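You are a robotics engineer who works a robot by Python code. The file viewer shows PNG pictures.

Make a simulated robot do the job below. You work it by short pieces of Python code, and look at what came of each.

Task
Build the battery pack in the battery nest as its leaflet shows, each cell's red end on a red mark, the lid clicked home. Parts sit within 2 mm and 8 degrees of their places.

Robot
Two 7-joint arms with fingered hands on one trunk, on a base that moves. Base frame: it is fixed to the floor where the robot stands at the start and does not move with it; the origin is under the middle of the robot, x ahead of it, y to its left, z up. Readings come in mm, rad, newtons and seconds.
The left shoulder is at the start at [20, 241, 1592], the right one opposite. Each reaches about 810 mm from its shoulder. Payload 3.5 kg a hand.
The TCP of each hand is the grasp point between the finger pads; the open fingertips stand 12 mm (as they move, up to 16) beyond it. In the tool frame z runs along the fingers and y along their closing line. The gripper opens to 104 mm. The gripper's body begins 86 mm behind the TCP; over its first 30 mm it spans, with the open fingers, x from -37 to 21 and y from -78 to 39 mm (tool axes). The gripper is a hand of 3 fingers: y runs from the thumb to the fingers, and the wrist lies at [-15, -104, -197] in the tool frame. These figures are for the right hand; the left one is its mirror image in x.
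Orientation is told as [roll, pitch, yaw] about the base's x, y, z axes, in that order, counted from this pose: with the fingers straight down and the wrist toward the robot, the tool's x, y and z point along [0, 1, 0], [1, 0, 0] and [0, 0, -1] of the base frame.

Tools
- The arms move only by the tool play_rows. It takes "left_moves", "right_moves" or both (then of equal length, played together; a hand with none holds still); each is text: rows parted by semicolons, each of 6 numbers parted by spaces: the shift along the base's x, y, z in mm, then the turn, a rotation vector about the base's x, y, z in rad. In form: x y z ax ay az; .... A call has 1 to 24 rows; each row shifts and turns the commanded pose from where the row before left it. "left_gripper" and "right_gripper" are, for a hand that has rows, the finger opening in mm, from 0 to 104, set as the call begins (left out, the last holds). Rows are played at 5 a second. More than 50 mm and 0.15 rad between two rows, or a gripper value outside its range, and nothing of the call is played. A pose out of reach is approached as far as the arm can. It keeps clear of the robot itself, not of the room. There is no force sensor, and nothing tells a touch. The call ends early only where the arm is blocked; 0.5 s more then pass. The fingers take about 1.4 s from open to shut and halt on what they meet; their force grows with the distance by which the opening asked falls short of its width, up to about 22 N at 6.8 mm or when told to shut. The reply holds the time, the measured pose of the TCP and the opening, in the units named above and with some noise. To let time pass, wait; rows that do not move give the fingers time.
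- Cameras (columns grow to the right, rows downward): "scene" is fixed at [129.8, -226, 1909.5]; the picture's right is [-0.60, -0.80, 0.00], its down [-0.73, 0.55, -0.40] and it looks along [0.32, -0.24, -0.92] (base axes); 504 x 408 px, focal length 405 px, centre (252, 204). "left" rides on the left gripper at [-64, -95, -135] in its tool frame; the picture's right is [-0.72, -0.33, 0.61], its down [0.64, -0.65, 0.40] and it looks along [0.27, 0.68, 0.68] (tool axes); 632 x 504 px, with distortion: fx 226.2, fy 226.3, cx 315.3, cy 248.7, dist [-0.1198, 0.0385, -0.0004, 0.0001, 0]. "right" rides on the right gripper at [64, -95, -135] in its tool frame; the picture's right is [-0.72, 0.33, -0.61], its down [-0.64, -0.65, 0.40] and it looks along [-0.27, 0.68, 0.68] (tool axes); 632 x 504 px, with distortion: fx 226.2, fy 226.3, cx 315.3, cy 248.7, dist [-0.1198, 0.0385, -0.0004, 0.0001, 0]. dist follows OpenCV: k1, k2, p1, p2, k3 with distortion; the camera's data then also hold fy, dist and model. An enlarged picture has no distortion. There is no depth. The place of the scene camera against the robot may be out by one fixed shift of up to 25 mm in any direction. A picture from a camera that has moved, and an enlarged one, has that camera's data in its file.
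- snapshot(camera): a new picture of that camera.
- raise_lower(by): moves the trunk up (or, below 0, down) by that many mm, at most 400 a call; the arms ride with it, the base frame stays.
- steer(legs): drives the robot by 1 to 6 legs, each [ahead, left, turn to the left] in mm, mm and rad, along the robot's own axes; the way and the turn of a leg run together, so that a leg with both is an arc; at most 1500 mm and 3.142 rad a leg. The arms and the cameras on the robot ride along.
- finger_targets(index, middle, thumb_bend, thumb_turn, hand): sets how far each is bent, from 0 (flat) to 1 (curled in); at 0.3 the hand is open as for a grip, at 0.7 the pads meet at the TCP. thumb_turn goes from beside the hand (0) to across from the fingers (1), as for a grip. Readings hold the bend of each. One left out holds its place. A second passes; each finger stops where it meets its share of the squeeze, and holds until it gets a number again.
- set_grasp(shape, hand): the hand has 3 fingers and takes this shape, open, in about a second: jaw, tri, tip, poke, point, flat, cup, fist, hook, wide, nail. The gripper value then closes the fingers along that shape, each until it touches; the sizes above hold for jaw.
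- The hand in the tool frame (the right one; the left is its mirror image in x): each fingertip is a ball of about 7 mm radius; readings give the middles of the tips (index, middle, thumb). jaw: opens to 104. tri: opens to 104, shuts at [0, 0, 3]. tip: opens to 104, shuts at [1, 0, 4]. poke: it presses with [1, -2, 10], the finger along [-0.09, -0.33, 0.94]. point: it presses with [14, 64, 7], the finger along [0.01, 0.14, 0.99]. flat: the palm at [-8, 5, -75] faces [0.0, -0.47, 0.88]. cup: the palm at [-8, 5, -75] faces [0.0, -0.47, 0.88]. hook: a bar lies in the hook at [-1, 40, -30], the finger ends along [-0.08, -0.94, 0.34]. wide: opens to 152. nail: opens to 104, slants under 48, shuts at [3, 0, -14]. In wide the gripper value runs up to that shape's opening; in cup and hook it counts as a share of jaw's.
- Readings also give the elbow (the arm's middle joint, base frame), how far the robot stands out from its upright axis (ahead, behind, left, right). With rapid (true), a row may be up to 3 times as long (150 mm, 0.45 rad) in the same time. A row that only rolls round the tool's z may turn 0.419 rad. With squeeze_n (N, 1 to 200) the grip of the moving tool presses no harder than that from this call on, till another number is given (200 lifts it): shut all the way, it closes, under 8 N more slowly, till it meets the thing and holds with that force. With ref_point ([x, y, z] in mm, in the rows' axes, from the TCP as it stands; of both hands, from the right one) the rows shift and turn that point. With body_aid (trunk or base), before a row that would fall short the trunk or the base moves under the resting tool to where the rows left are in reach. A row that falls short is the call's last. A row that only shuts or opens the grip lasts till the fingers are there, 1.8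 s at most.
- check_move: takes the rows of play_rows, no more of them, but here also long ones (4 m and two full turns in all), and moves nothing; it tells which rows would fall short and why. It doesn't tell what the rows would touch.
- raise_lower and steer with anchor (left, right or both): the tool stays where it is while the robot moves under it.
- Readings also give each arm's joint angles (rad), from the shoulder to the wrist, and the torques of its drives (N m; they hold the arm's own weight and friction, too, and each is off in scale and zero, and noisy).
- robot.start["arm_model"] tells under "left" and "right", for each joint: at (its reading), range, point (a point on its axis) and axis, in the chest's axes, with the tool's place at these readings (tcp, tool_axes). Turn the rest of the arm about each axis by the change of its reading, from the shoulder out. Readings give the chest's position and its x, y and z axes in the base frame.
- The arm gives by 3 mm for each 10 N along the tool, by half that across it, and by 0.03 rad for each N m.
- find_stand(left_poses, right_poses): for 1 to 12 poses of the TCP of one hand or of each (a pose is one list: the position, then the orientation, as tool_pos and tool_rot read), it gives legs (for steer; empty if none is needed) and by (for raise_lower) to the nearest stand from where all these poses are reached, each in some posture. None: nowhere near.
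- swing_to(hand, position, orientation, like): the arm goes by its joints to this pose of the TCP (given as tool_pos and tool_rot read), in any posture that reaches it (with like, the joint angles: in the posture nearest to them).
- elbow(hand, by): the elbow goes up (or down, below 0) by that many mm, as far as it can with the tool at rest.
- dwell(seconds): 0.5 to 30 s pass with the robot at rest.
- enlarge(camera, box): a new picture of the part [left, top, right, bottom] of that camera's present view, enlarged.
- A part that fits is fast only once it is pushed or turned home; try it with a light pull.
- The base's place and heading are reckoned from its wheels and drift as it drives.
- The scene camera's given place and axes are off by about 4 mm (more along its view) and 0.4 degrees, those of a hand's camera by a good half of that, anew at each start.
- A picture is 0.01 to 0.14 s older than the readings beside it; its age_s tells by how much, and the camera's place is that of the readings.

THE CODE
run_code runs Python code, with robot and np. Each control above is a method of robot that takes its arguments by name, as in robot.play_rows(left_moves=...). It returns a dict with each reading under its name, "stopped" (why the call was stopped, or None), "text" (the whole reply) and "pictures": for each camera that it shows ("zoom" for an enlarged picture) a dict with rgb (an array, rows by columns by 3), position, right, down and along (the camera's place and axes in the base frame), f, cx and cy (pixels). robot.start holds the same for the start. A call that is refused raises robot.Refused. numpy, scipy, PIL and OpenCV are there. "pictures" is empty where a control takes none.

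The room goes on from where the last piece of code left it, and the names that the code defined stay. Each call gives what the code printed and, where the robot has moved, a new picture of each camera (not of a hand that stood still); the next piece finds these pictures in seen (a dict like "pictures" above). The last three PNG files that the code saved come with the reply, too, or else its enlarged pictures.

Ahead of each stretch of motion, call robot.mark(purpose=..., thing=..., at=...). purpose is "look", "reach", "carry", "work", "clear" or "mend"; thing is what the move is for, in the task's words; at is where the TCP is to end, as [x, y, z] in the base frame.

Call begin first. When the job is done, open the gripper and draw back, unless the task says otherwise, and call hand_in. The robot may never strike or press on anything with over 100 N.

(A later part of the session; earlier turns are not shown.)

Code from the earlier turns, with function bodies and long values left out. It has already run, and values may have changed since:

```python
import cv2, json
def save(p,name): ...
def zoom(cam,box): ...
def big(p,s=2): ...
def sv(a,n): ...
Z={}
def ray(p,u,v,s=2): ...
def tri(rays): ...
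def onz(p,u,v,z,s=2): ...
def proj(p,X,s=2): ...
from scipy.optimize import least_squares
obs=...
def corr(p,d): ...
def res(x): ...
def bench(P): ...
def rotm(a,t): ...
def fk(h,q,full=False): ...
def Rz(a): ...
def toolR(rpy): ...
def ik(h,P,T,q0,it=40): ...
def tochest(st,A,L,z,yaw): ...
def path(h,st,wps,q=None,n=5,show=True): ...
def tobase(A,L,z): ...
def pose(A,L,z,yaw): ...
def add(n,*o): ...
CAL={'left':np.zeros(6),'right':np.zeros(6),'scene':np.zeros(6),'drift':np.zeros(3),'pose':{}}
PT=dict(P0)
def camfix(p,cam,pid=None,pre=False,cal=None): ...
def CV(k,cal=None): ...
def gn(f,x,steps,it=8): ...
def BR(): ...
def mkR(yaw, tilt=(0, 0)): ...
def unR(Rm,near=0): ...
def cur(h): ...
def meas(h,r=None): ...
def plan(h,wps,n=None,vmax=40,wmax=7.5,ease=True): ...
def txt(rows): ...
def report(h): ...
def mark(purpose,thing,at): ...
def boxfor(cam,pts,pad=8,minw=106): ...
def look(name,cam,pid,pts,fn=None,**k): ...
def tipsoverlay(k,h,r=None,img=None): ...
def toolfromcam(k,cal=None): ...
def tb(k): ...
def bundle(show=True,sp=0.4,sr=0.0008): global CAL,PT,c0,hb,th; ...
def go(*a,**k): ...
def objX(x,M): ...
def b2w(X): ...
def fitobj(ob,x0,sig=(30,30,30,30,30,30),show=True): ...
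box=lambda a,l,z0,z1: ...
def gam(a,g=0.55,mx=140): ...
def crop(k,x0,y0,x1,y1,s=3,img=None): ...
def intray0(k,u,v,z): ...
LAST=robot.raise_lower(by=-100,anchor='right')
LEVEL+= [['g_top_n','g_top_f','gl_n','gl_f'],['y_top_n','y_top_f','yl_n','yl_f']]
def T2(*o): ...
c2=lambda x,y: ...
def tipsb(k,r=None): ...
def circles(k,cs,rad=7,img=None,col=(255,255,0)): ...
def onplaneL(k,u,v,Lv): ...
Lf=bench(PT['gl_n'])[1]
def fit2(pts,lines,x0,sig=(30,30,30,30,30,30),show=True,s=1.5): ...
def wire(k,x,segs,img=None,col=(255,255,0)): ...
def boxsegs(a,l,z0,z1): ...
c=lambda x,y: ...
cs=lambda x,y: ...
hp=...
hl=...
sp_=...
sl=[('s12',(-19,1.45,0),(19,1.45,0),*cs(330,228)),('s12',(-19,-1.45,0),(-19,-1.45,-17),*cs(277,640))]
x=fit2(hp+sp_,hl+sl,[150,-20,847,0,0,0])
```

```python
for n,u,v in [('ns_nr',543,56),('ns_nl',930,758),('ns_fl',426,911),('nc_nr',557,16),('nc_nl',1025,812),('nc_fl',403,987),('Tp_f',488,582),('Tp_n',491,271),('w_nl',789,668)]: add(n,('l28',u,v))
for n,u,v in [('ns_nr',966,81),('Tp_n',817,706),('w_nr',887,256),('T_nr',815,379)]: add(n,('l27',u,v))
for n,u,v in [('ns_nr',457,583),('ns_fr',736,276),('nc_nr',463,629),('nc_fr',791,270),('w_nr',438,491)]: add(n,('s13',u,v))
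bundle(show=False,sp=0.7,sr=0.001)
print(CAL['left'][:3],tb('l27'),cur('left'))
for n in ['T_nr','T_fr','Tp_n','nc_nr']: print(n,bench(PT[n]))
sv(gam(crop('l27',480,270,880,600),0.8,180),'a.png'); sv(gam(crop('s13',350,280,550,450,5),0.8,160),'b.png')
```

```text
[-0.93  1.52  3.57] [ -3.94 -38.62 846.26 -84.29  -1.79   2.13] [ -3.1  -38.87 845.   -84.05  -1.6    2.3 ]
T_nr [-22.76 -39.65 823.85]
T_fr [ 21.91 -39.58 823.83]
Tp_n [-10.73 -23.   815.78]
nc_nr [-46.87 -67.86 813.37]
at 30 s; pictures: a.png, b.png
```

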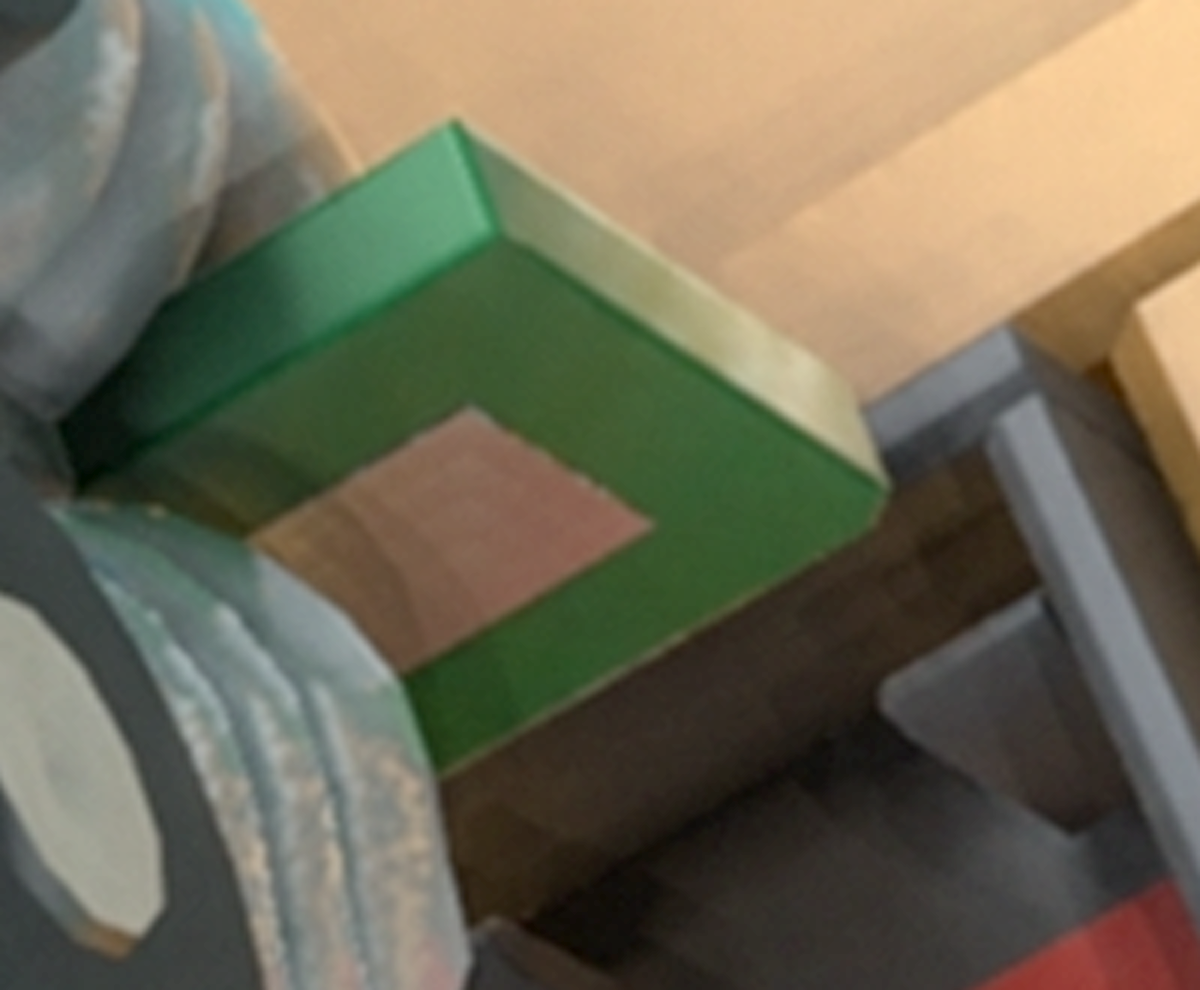

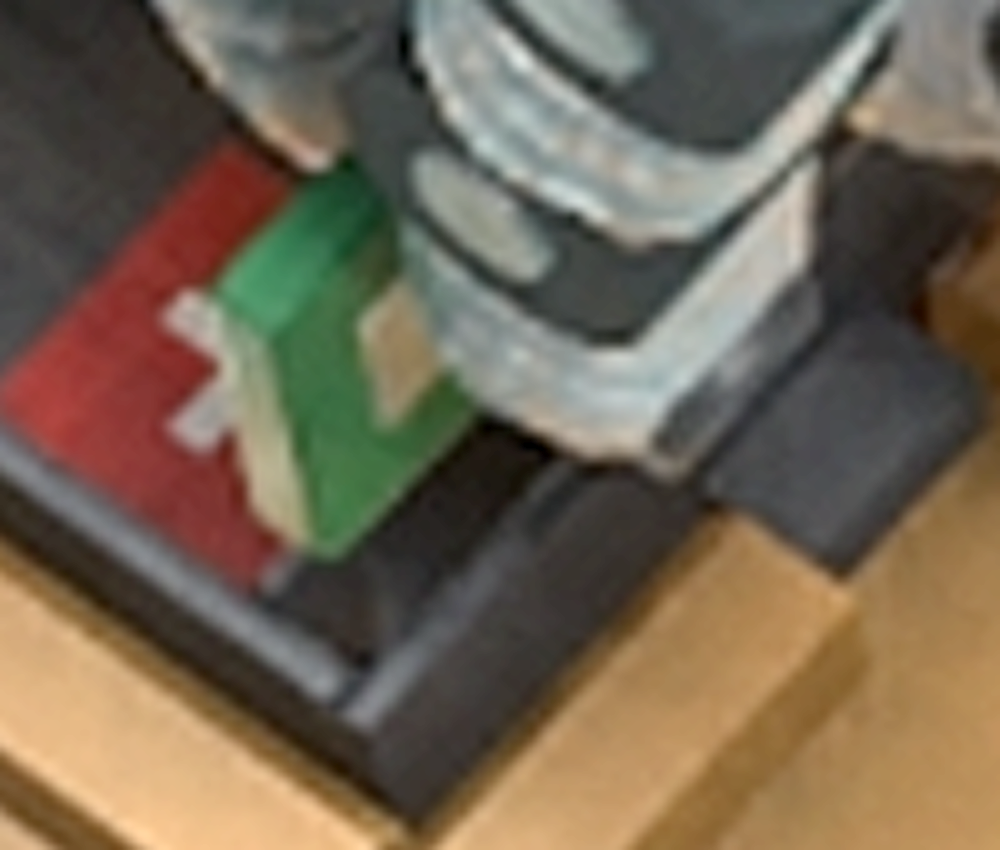

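```python
c=lambda x,y:(480+x/3,270+y/3); cs=lambda x,y:(350+x/5,280+y/5)
k='l27';s='s13'
hp=[(k,(-19,-1.45,0),*c(457,117)),(k,(-19,1.45,0),*c(502,230)),(k,(-15,1.5,-5),*c(472,404)),(k,(-15,1.5,-13.1),*c(657,523))]
hl=[(k,(-19,1.45,0),(19,1.45,0),*c(80,492)),(k,(-19,-1.45,0),(19,-1.45,0),*c(190,287)),(k,(-19,1.45,0),(-19,1.45,-17),*c(889,487)),(k,(-19,1.5,-13.1),(19,1.5,-13.1),*c(403,676)),(k,(-19,1.5,-5),(19,1.5,-5),*c(248,539))]
sp_=[(s,(-19,1.45,0),*cs(205,293)),(s,(-19,-1.45,0),*cs(268,338)),(s,(-15,-1.5,-5),*cs(357,325)),(s,(-15,-1.5,-13.1),*cs(385,433))]
sl=[(s,(-19,1.45,0),(19,1.45,0),*cs(310,180)),(s,(-19,-1.45,0),(-19,-1.45,-17),*cs(310,540)),(s,(-19,-1.5,-17.3),(19,-1.5,-17.3),*cs(470,425)),(s,(-19,-1.5,-17.3),(19,-1.5,-17.3),*cs(345,553))]
x1=fit2(hp,hl,[0,-36,846,0,0,0],sig=(2,2,1,30,30,30))
x=fit2(hp+sp_,hl+sl,[0,-36,846,0,0,0])
print(objX(x,[(-19,0,-17.3),(19,0,-17.3)]),objX(x1,[(-19,0,-17.3),(19,0,-17.3)]))
def traysegs():
    S_=boxsegs(22.35,40.5,10.5,10.5)[:4]+boxsegs(20.2,38.5,2.2,2.2)[:4]
    for sg in(1,-1):
        for a0,a1 in((-20.2,-16),(-4.9,4.9),(16,20.2)):
            S_+=[((a0,sg*33.95,10.5),(a1,sg*33.95,10.5)),((a0,sg*33.1,2.2),(a1,sg*33.1,2.2))]
    return S_+[((0,-32.5,11.5),(0,32.5,11.5))]
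XT=np.array([-0.4,0.7,813.35,0,0,0])
sv(wire(k,XT,traysegs(),wire(k,x,boxsegs(19,1.45,-17.3,0)),(0,255,255)),'a.png')
sv(crop(s,330,260,570,470,4,wire(s,XT,traysegs(),wire(s,x,boxsegs(19,1.45,-17.3,0)),(0,255,255))),'b.png')
```

```text
pose [ -1.25 -36.46 846.03  -0.51   0.07  -0.06] sd [0.32 0.58 0.88 0.65 0.5  0.44] 
 res [0.5, 0.4, -0.2, -0.4, -0.6, -0.1, 0.1, -0.2, -0.1, 0.1, -0.1, -0.0, 0.4]
pose [ -1.87 -35.43 847.66  -0.71  -0.49  -0.17] sd [0.07 0.18 0.17 0.57 0.39 0.39] 
 res [0.8, 0.2, 0.5, 0.2, -0.6, 0.3, 0.2, -0.3, 0.9, -0.5, 0.5, -0.6, 0.7, 0.1, -0.0, 0.1, -0.1, -0.4, 0.7, -0.4, 0.4, -0.6, 1.5, 1.8, 1.2]
[[-20.82 -35.34 830.31]
 [ 17.18 -35.81 830.42]] [[-20.23 -36.27 828.71]
 [ 17.77 -36.6  828.75]]
at 30 s; pictures: a.png, b.png
```

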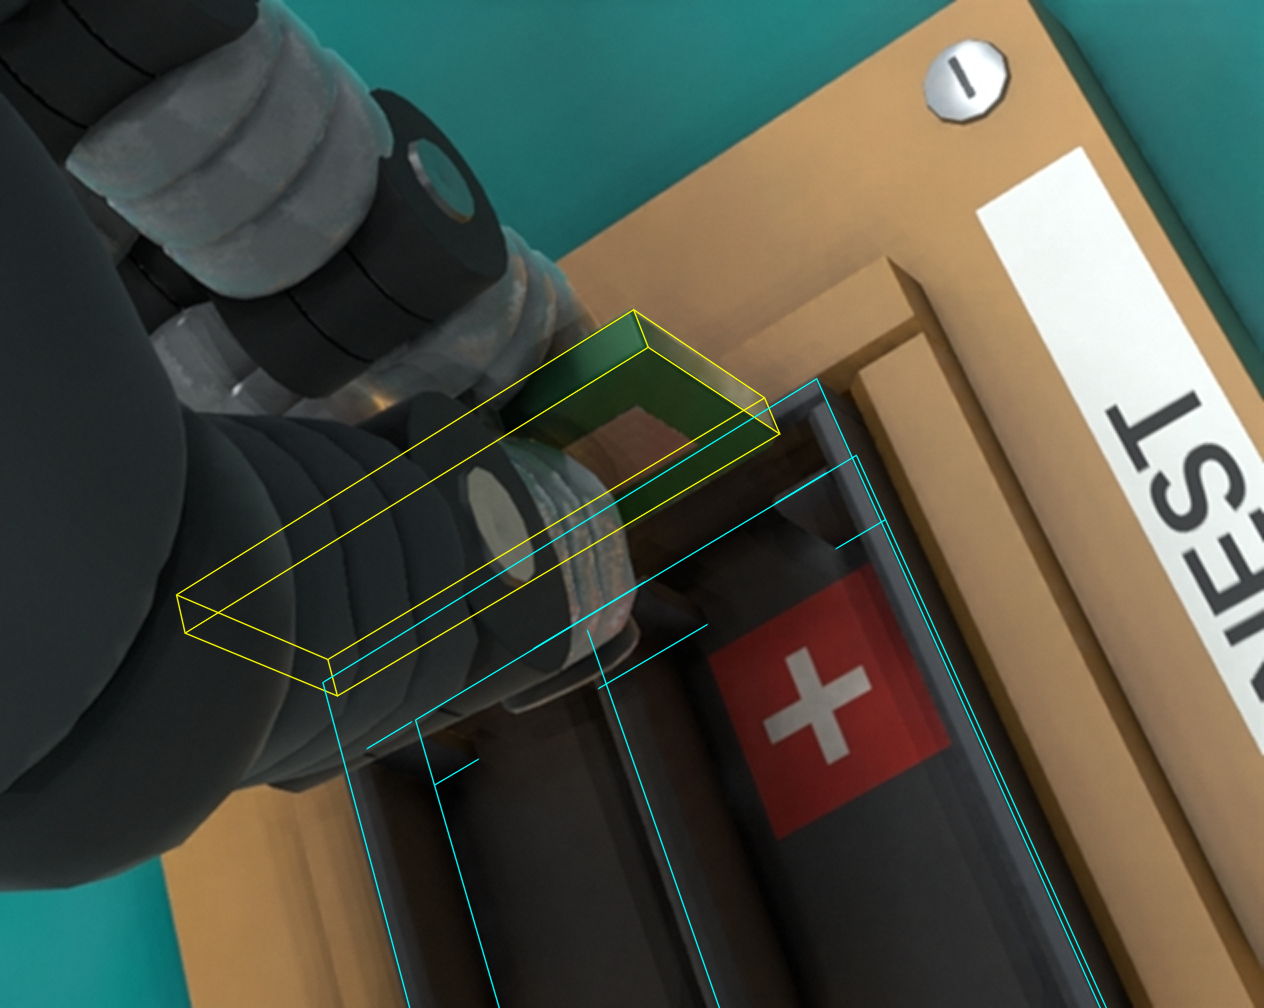

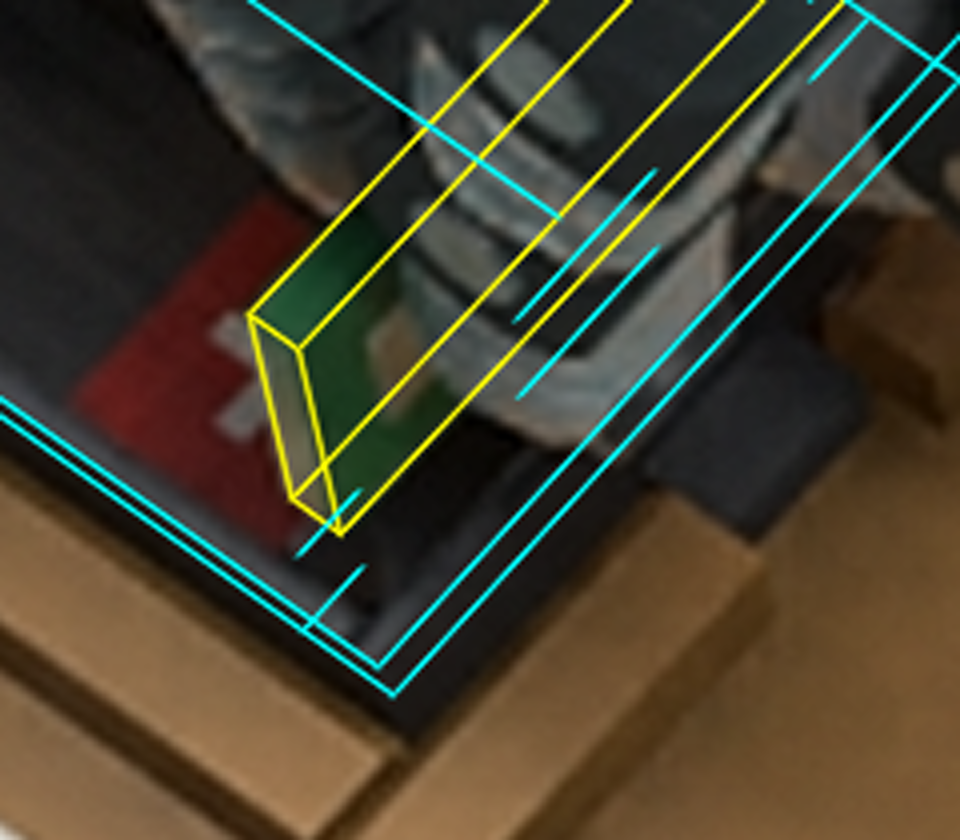

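```python
b0=cur('left')
go(left=[b0+[1.4,-0.2,-3,0.6,0.3,0],b0+[1.4,-0.2,-9,0.6,0.3,0]],vmax=3)
print(LAST['left_fingertips'])
look('l29','left','L16',[(-25,-45,823),(25,-45,823),(-25,-30,815),(0,-36,838),(-20,-20,815)],'a.png',pad=4)
look('s14','scene','S',[(-47,-68,813),(47,-68,813),(-30,0,813),(0,-20,850)],'b.png',pad=4)
```

```text
left cmd [ -1.7  -39.07 836.   -83.45  -1.3    2.3 ] meas-cmd [-1.09  0.97 -0.8  -0.48 -0.01  0.27] gap 0.0 q [0.386, 0.726, -0.782, 1.787, 1.208, -1.014, -0.759]
t 30.9 chest [470.8, -184.0, 1291.6]
[[-5.3, 3.3, 3.4], [10.6, 5.8, 4.0], [-0.1, -9.7, 3.0]]
at 31 s; pictures: scene, left, a.png, b.png
```

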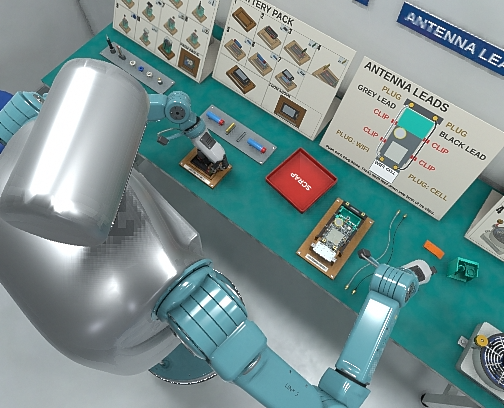

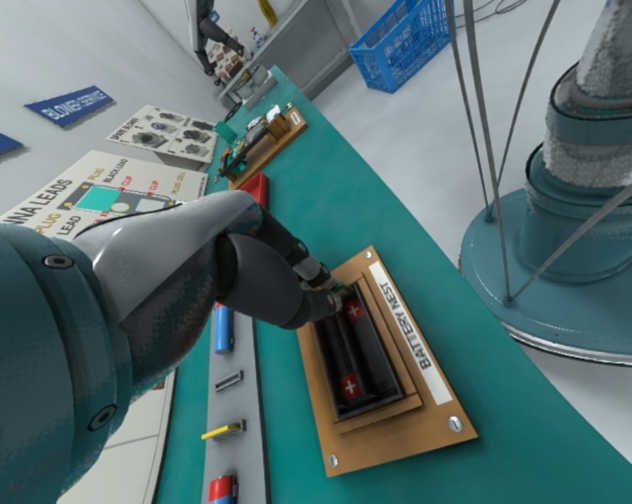

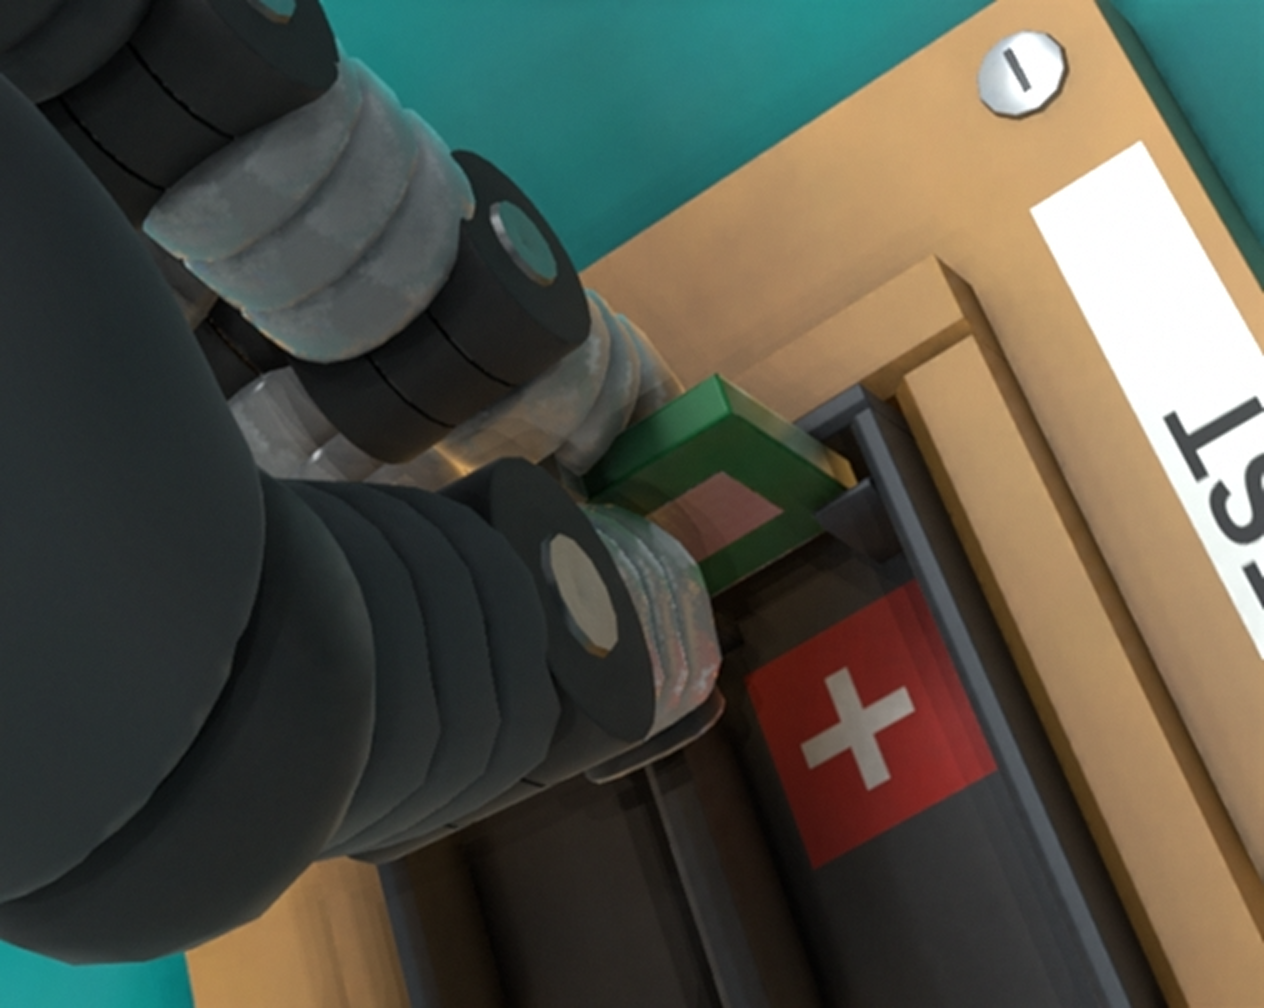

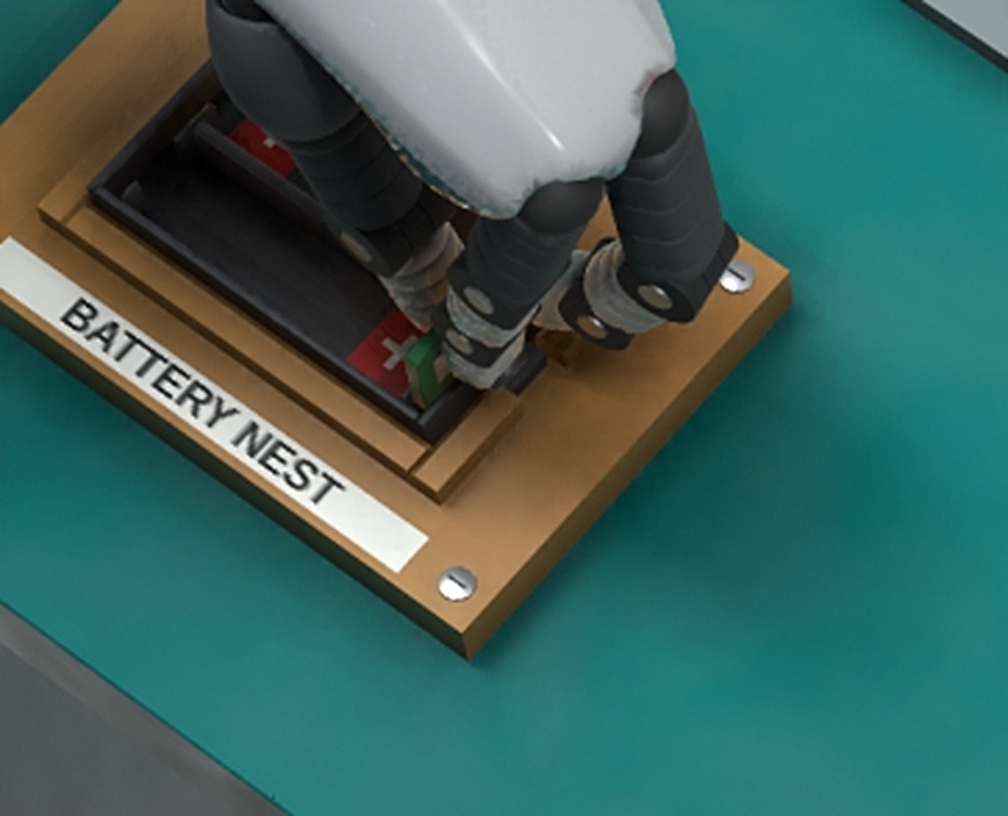

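```python
b0=cur('left')
go(left=[b0+[0,0,-3.2,0,0,0]],vmax=2)
print(LAST['left_fingertips'])
look('l30','left','L17',[(-25,-45,823),(25,-45,823),(-25,-30,815),(0,-36,838),(-20,-20,815)],'a.png',pad=4)
mark('clear','green board',(8,-34,858))
go(left=[cur('left')],lg=16)
go(left=[cur('left')+[0,0,12,0,0,0],(8,-34,858,-87,-2,1)],vmax=12)
print(LAST['left_fingertips'])
look('l31','left','L18',[(-25,-45,823),(25,-45,823),(-25,-30,815),(0,-36,838),(-20,-20,815),(-40,-61,813)],'b.png',pad=4)
look('s15','scene','S',[(-47,-68,813),(47,-68,813),(-30,0,813),(0,-20,850)],'c.png',pad=4)
```

```text
left cmd [ -1.7  -39.07 832.8  -83.45  -1.3    2.3 ] meas-cmd [-0.03  1.69  2.3  -0.42 -0.02  0.27] gap 0.0 q [0.386, 0.723, -0.782, 1.782, 1.208, -1.011, -0.763]
t 31.6 chest [470.7, -183.7, 1291.7]
[[-5.3, 3.3, 3.4], [12.0, 5.3, 3.7], [-0.1, -9.7, 3.0]]
left cmd [ -1.7  -39.07 832.8  -83.45  -1.3    2.3 ] meas-cmd [-1.26  1.45  3.   -0.42 -0.02  0.27] gap 20.0 q [0.387, 0.721, -0.782, 1.782, 1.206, -1.011, -0.761]
t 33.1 chest [470.5, -183.8, 1291.6]
left cmd [  8. -34. 858. -87.  -2.   1.] meas-cmd [-0.35 -0.24 -0.1  -0.02 -0.05 -0.13] gap 14.7 q [0.422, 0.754, -0.763, 1.813, 1.271, -1.051, -0.817]
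t 34.3 chest [470.8, -183.9, 1291.6]
[[-5.1, 15.1, 5.0], [12.0, 14.6, 2.9], [-0.1, -17.4, 3.8]]
at 34 s; pictures: scene, left, a.png, b.png, c.png
```

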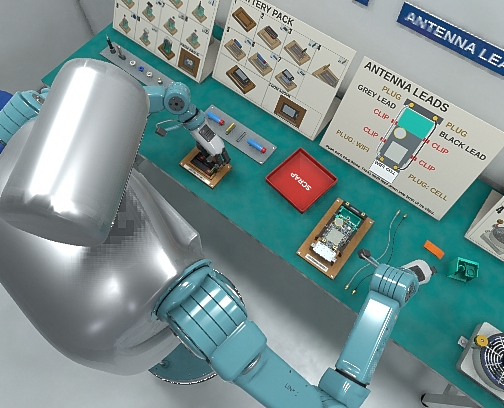

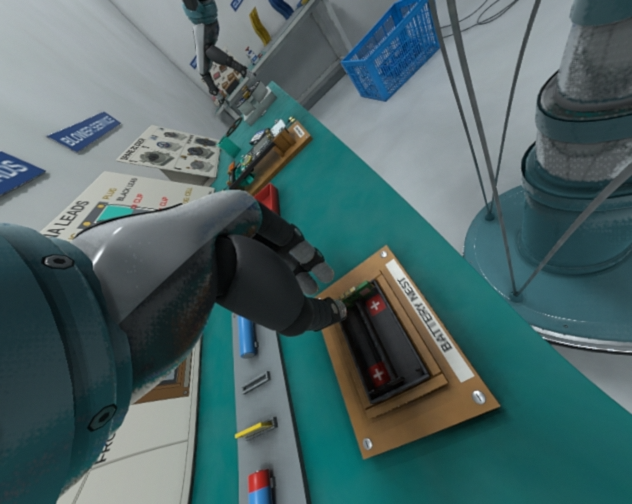

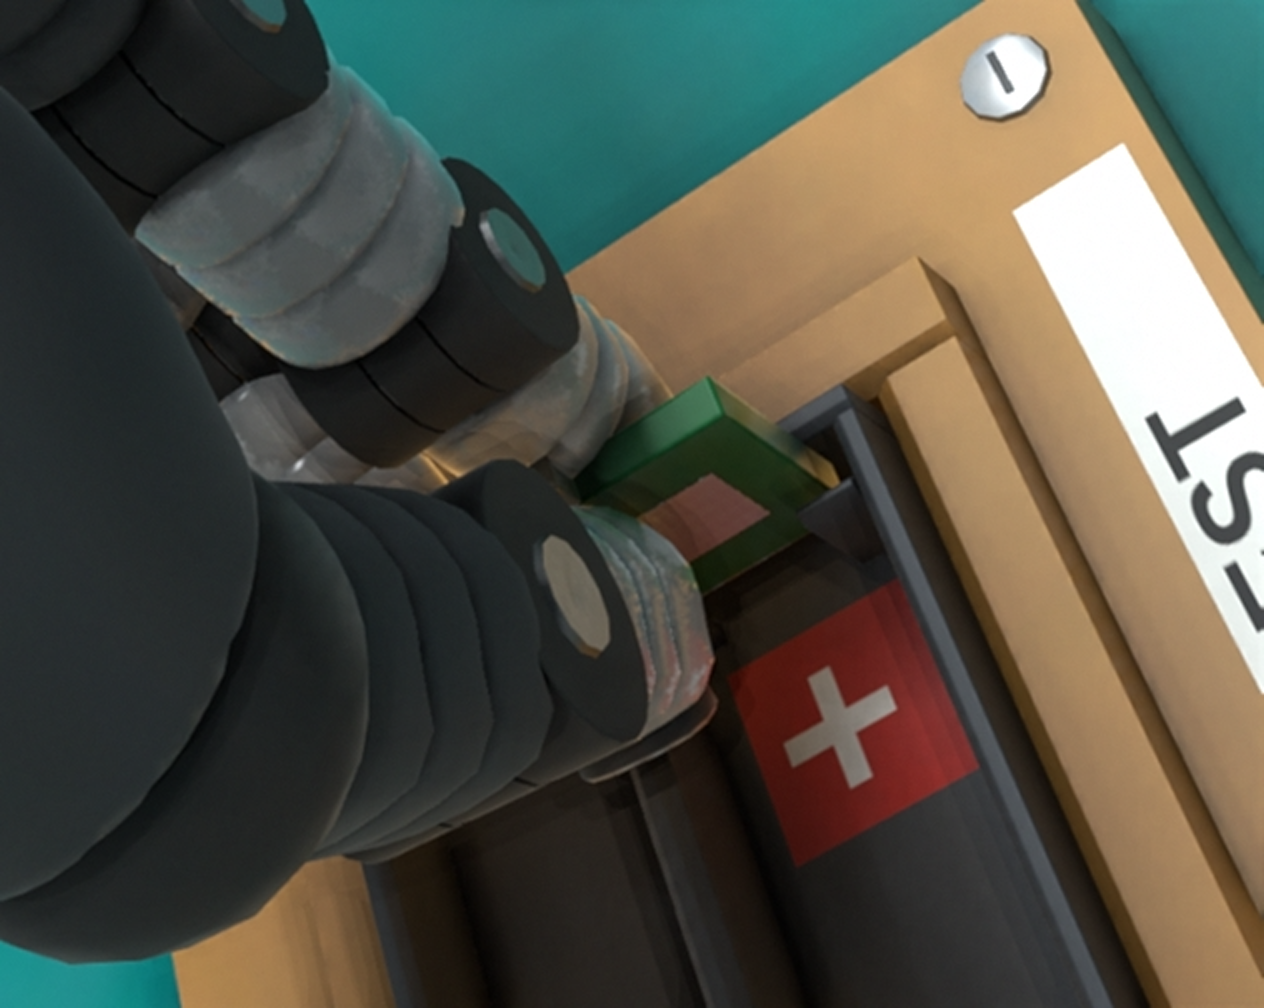

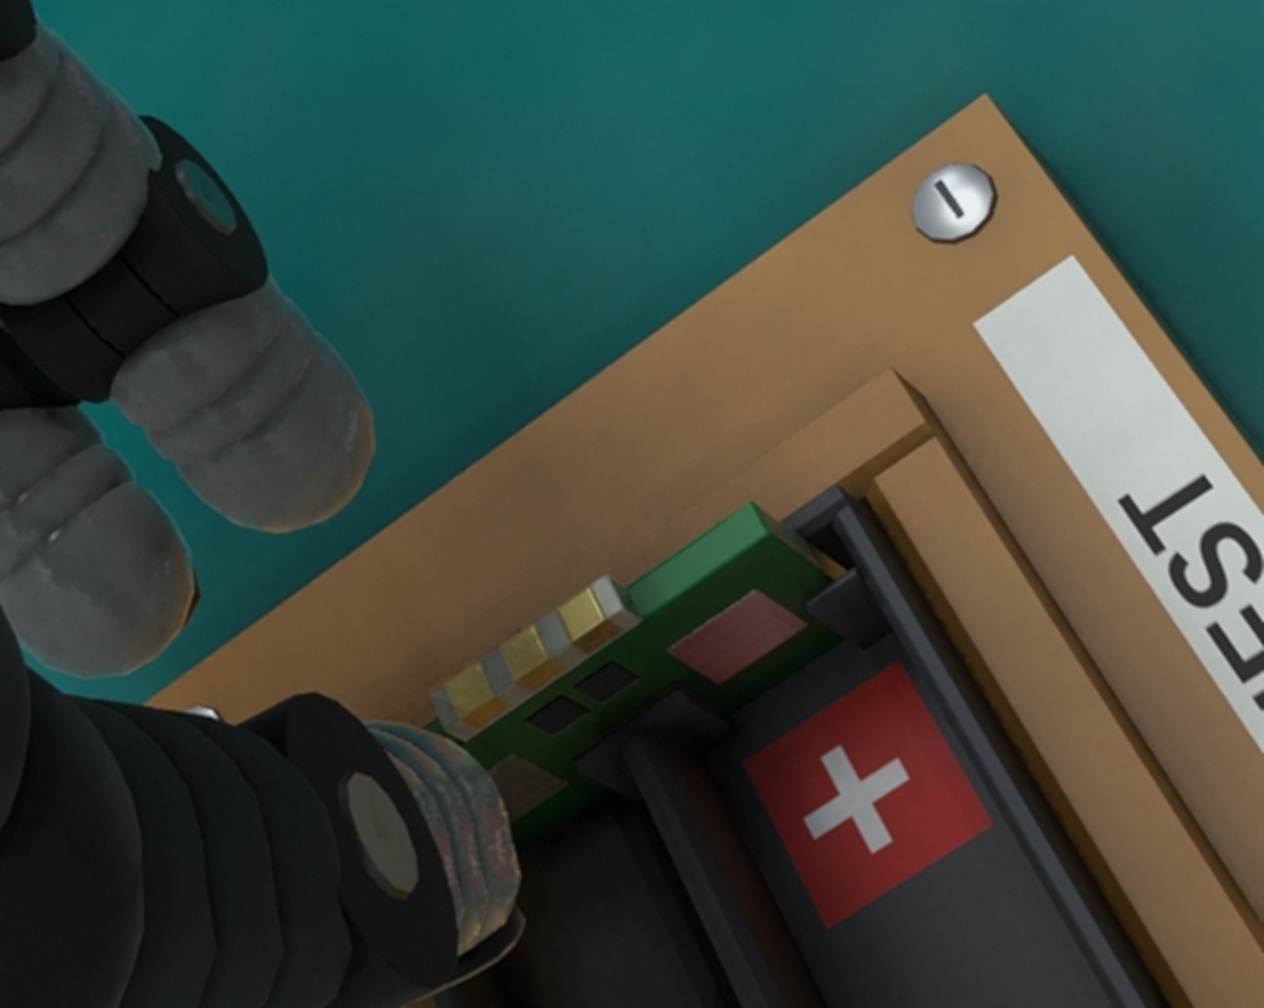

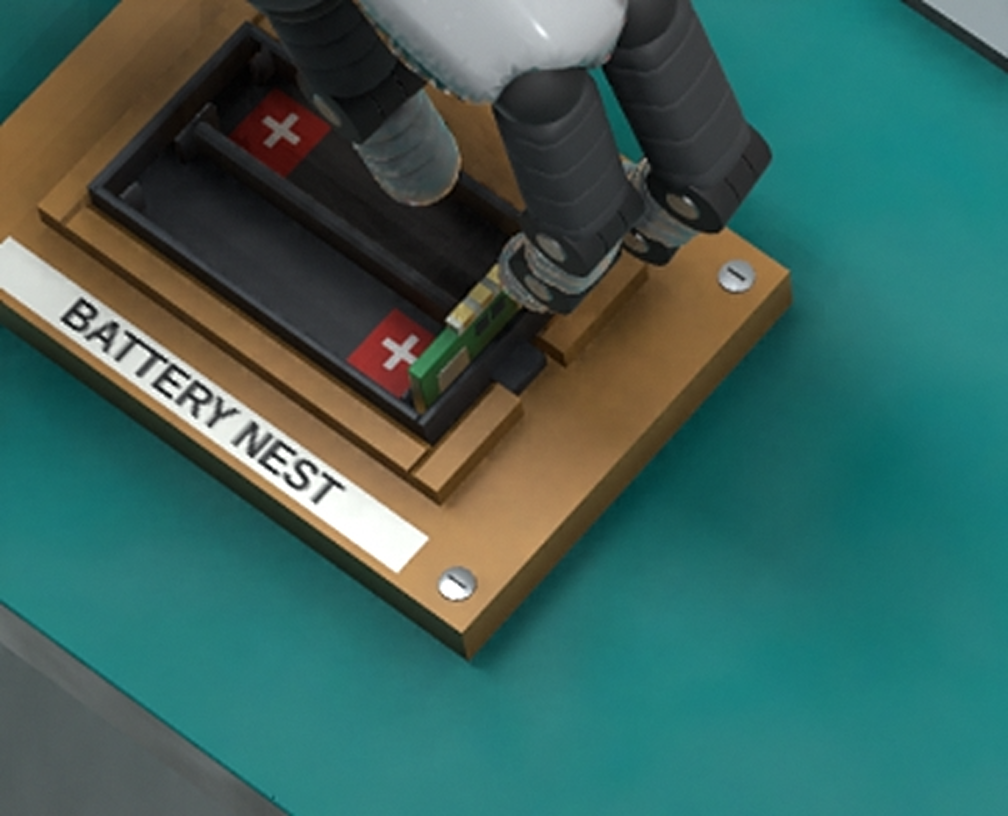

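```python
for n,u,v in [('ns_nr',954,202),('nc_nr',987,92),('Tp_n',856,799),('w_nr',893,367),('T_nr',837,486)]: add(n,('l31',u,v))
look('l32','left','L18',[bench(PT[n]) for n in LEVEL[1]],'a.png',pad=4)
def autoscrew(k,n,rad=None):
    c=CV(k); uv=proj(c,PT[n])[0]; a=big(Z[k]); H,W=a.shape[:2]
    e=proj(c,[PT[n]+3.6*np.array([np.cos(t),np.sin(t),0]) for t in np.linspace(0,6.28,24)]); r=int(np.abs(e-uv).max()*1.6+12)
    x0,y0=int(uv[0]-r),int(uv[1]-r)
    if x0<0 or y0<0 or x0+2*r>W or y0+2*r>H: return None
    w=a[y0:y0+2*r,x0:x0+2*r].astype(float); m=((w[...,2]+3)/(w[...,0]+3)>0.78)&(w[...,0]>0.7*w[...,1])
    nn,lab,st,cen=cv2.connectedComponentsWithStats(m.astype(np.uint8))
    if nn<2: return None
    i=1+np.argmin(np.linalg.norm(cen[1:]-r,axis=1)-0.02*np.sqrt(st[1:,4])*20); cn=cv2.findContours((lab==i).astype(np.uint8),cv2.RETR_EXTERNAL,cv2.CHAIN_APPROX_NONE)[0][0]
    hull=cv2.convexHull(cn); M=cv2.moments(hull); A_=cv2.contourArea(e.astype(np.float32))
    if M['m00']<0.6*A_ or M['m00']>1.5*A_: return None
    return x0+M['m10']/M['m00']+0.5,y0+M['m01']/M['m00']+0.5
for k in['l28','l19','l15','l17','s8']:
    for n in LEVEL[0]:
        a=autoscrew(k,n); m=[o[1:] for o in obs[n] if o[0]==k]
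        if a is not None: print(k,n,np.round(a,1),m)
print([(n,autoscrew('l32',n)) for n in LEVEL[0]])
```

```text
l28 ns_fl [426.1 912.2] [(426, 911)]
l28 ns_nr [543.2  56.1] [(543, 56)]
l28 ns_nl [929.  758.4] [(930, 758)]
l19 ns_fl [696.1 897.7] [(696, 897)]
l19 ns_fr [159.4 344.3] [(159, 344)]
l19 ns_nr [495.   66.1] [(495, 66)]
l15 ns_fr [567.2  61.5] [(567, 62)]
l15 ns_nr [959.9 235.6] [(959, 235)]
l15 ns_nl [549.3 892.6] [(549, 891)]
l17 ns_fl [575.6 881.5] [(576, 881)]
l17 ns_fr [ 66.4 343.4] [(67, 343)]
l17 ns_nr [388.3 104.9] [(389, 104)]
l17 ns_nl [1119.7  592.4] [(1120, 592)]
s8 ns_fr [870.1 431.8] []
s8 ns_nr [613.4 713.2] []
s8 ns_nl [152.3 382.1] []
[('ns_fl', (466.37772286289584, 906.0040270913418)), ('ns_fr', None), ('ns_nr', (517.8048479868529, 57.56573541495481)), ('ns_nl', (970.2102371627502, 703.4940165361184))]
at 34 s; pictures: a.png
```

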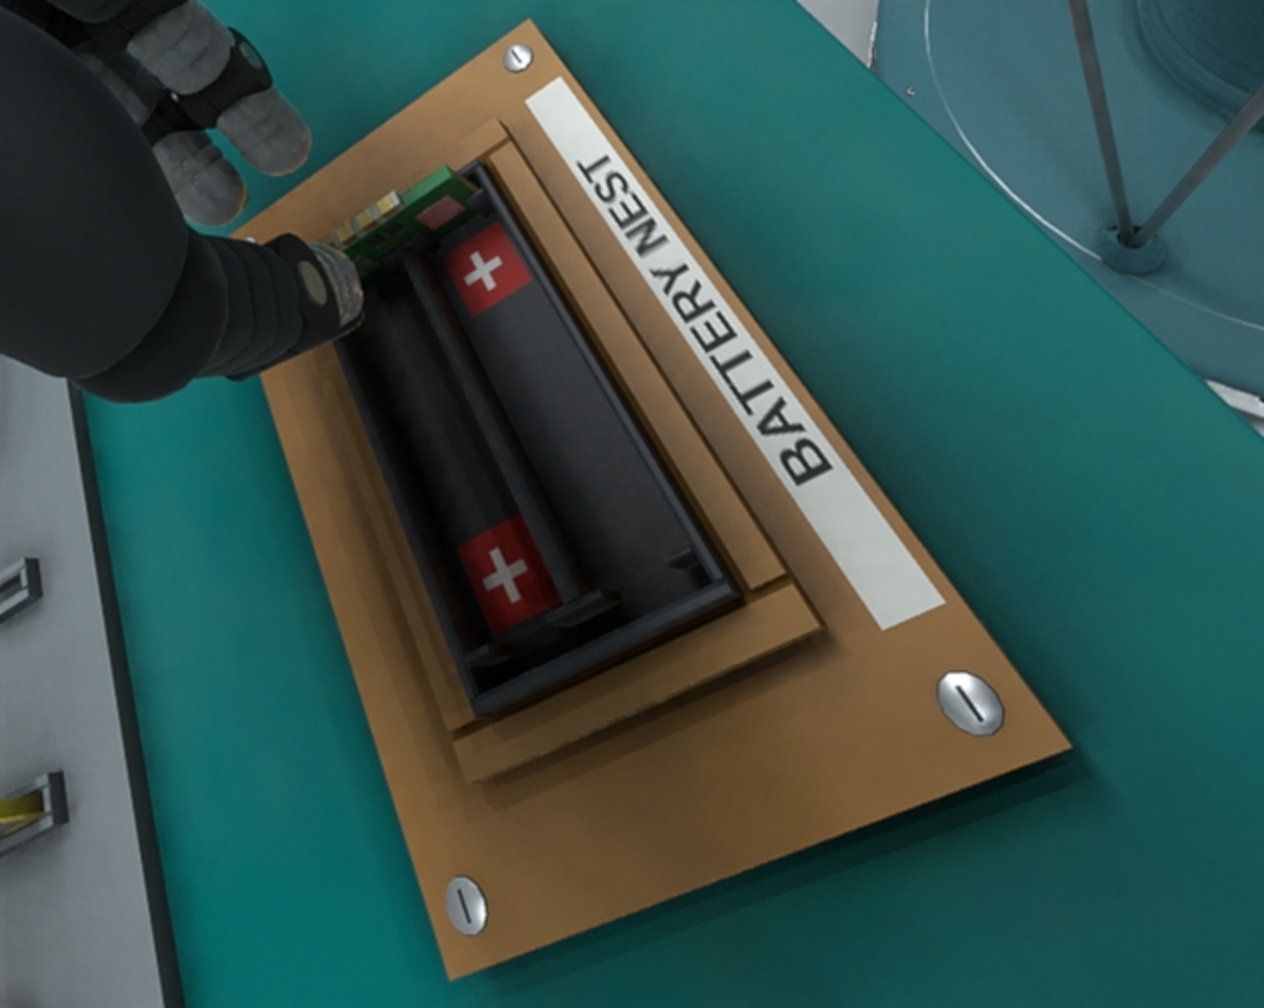

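```python
def addscrews(k):
    out=[]
    for n in LEVEL[0]:
        a=autoscrew(k,n)
        if a is not None: add(n,(k,)+tuple(a)); out.append(n)
    return out
addscrews('l32'); add('nc_nl',('l32',1073,747)); add('nc_fl',('l32',449,981)); add('Tp_f',('l32',505,574))
bundle(show=False,sp=0.7,sr=0.001)
k='l31';s='s15'
hp=[(k,(-19,-1.45,0),751,501),(k,(-19,1.45,0),769,533),(k,(-15,1.5,-5),755,590),(k,(-15,1.5,-13.1),808,626),(k,(-7,1.5,-5),668,650),(k,(-7,1.5,-13.1),720,685),(k,(7,1.5,-5),515,755),(k,(7,1.5,-13.1),568,786)]
sp_=[(s,(-19,1.45,0),410,368),(s,(-19,-1.45,0),423,377),(s,(-15,-1.5,-5),438,376),(s,(-7,-1.5,-5),466,346)]
XG=fit2(hp+sp_,[],[0,-36,833,0,0,0])
print(objX(XG,[(-19,0,-17.3),(19,0,-17.3)]),tb('l31'),cur('left'))
```

```text
pose [  0.22 -35.53 832.97  -0.04   0.35   0.19] sd [0.07 0.12 0.16 0.32 0.53 0.31] 
 res [0.0, 0.1, -0.1, 0.3, 1.2, -0.6, 0.3, -0.5, -2.2, 1.1, -0.2, 0.0, -1.9, 0.4, 2.0, -0.2, -1.0, 1.6, -1.7, 1.4, 0.3, 0.2, 0.8, -0.6]
[[-18.84 -35.41 815.73]
 [ 19.16 -35.44 815.6 ]] [  7.55 -34.07 859.01 -86.96  -2.13   0.9 ] [  8.15 -34.08 858.   -86.98  -2.     1.  ]
at 34 s; pictures: none, as the robot has not moved
```

```python
mark('reach','yellow board',(148.4,20.6,823.3))
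go(left=[(70,-8,860,-89,-2.3,0.5),(138,18.5,851,-90,-2.5,0),(148.4,20.6,838,-90,-2.5,0),(148.4,20.6,823.3,-90,-2.5,0)],vmax=25,lg=12)
print(LAST['left_fingertips'])
look('l33','left','L19',[(125,-30,807),(172,-30,807),(125,60,807),(172,45,824)],'a.png',pad=4)
look('l34','left','L19',[bench(PT[n]) for n in ['nc_fr','nc_nr','nc_fl']],'b.png',pad=4)
look('s16','scene','S',[(150,22,815),(150,22,850),(150,52,815)],'c.png',pad=8)
print(addscrews('l34'))
```

```text
left cmd [148.4  20.6 823.3 -90.   -2.5  -0. ] meas-cmd [ 0.19  0.69 -0.5  -0.19  0.44  0.12] gap 13.4 q [0.768, 0.496, -0.726, 0.93, 1.496, -1.215, -1.464]
t 36.3 chest [470.8, -184.0, 1291.6]
[[-6.2, 13.5, 3.7], [10.4, 12.4, 4.1], [-0.1, -14.5, 2.4]]
['ns_fl', 'ns_fr', 'ns_nr']
at 36 s; pictures: scene, left, a.png, b.png, c.png
```

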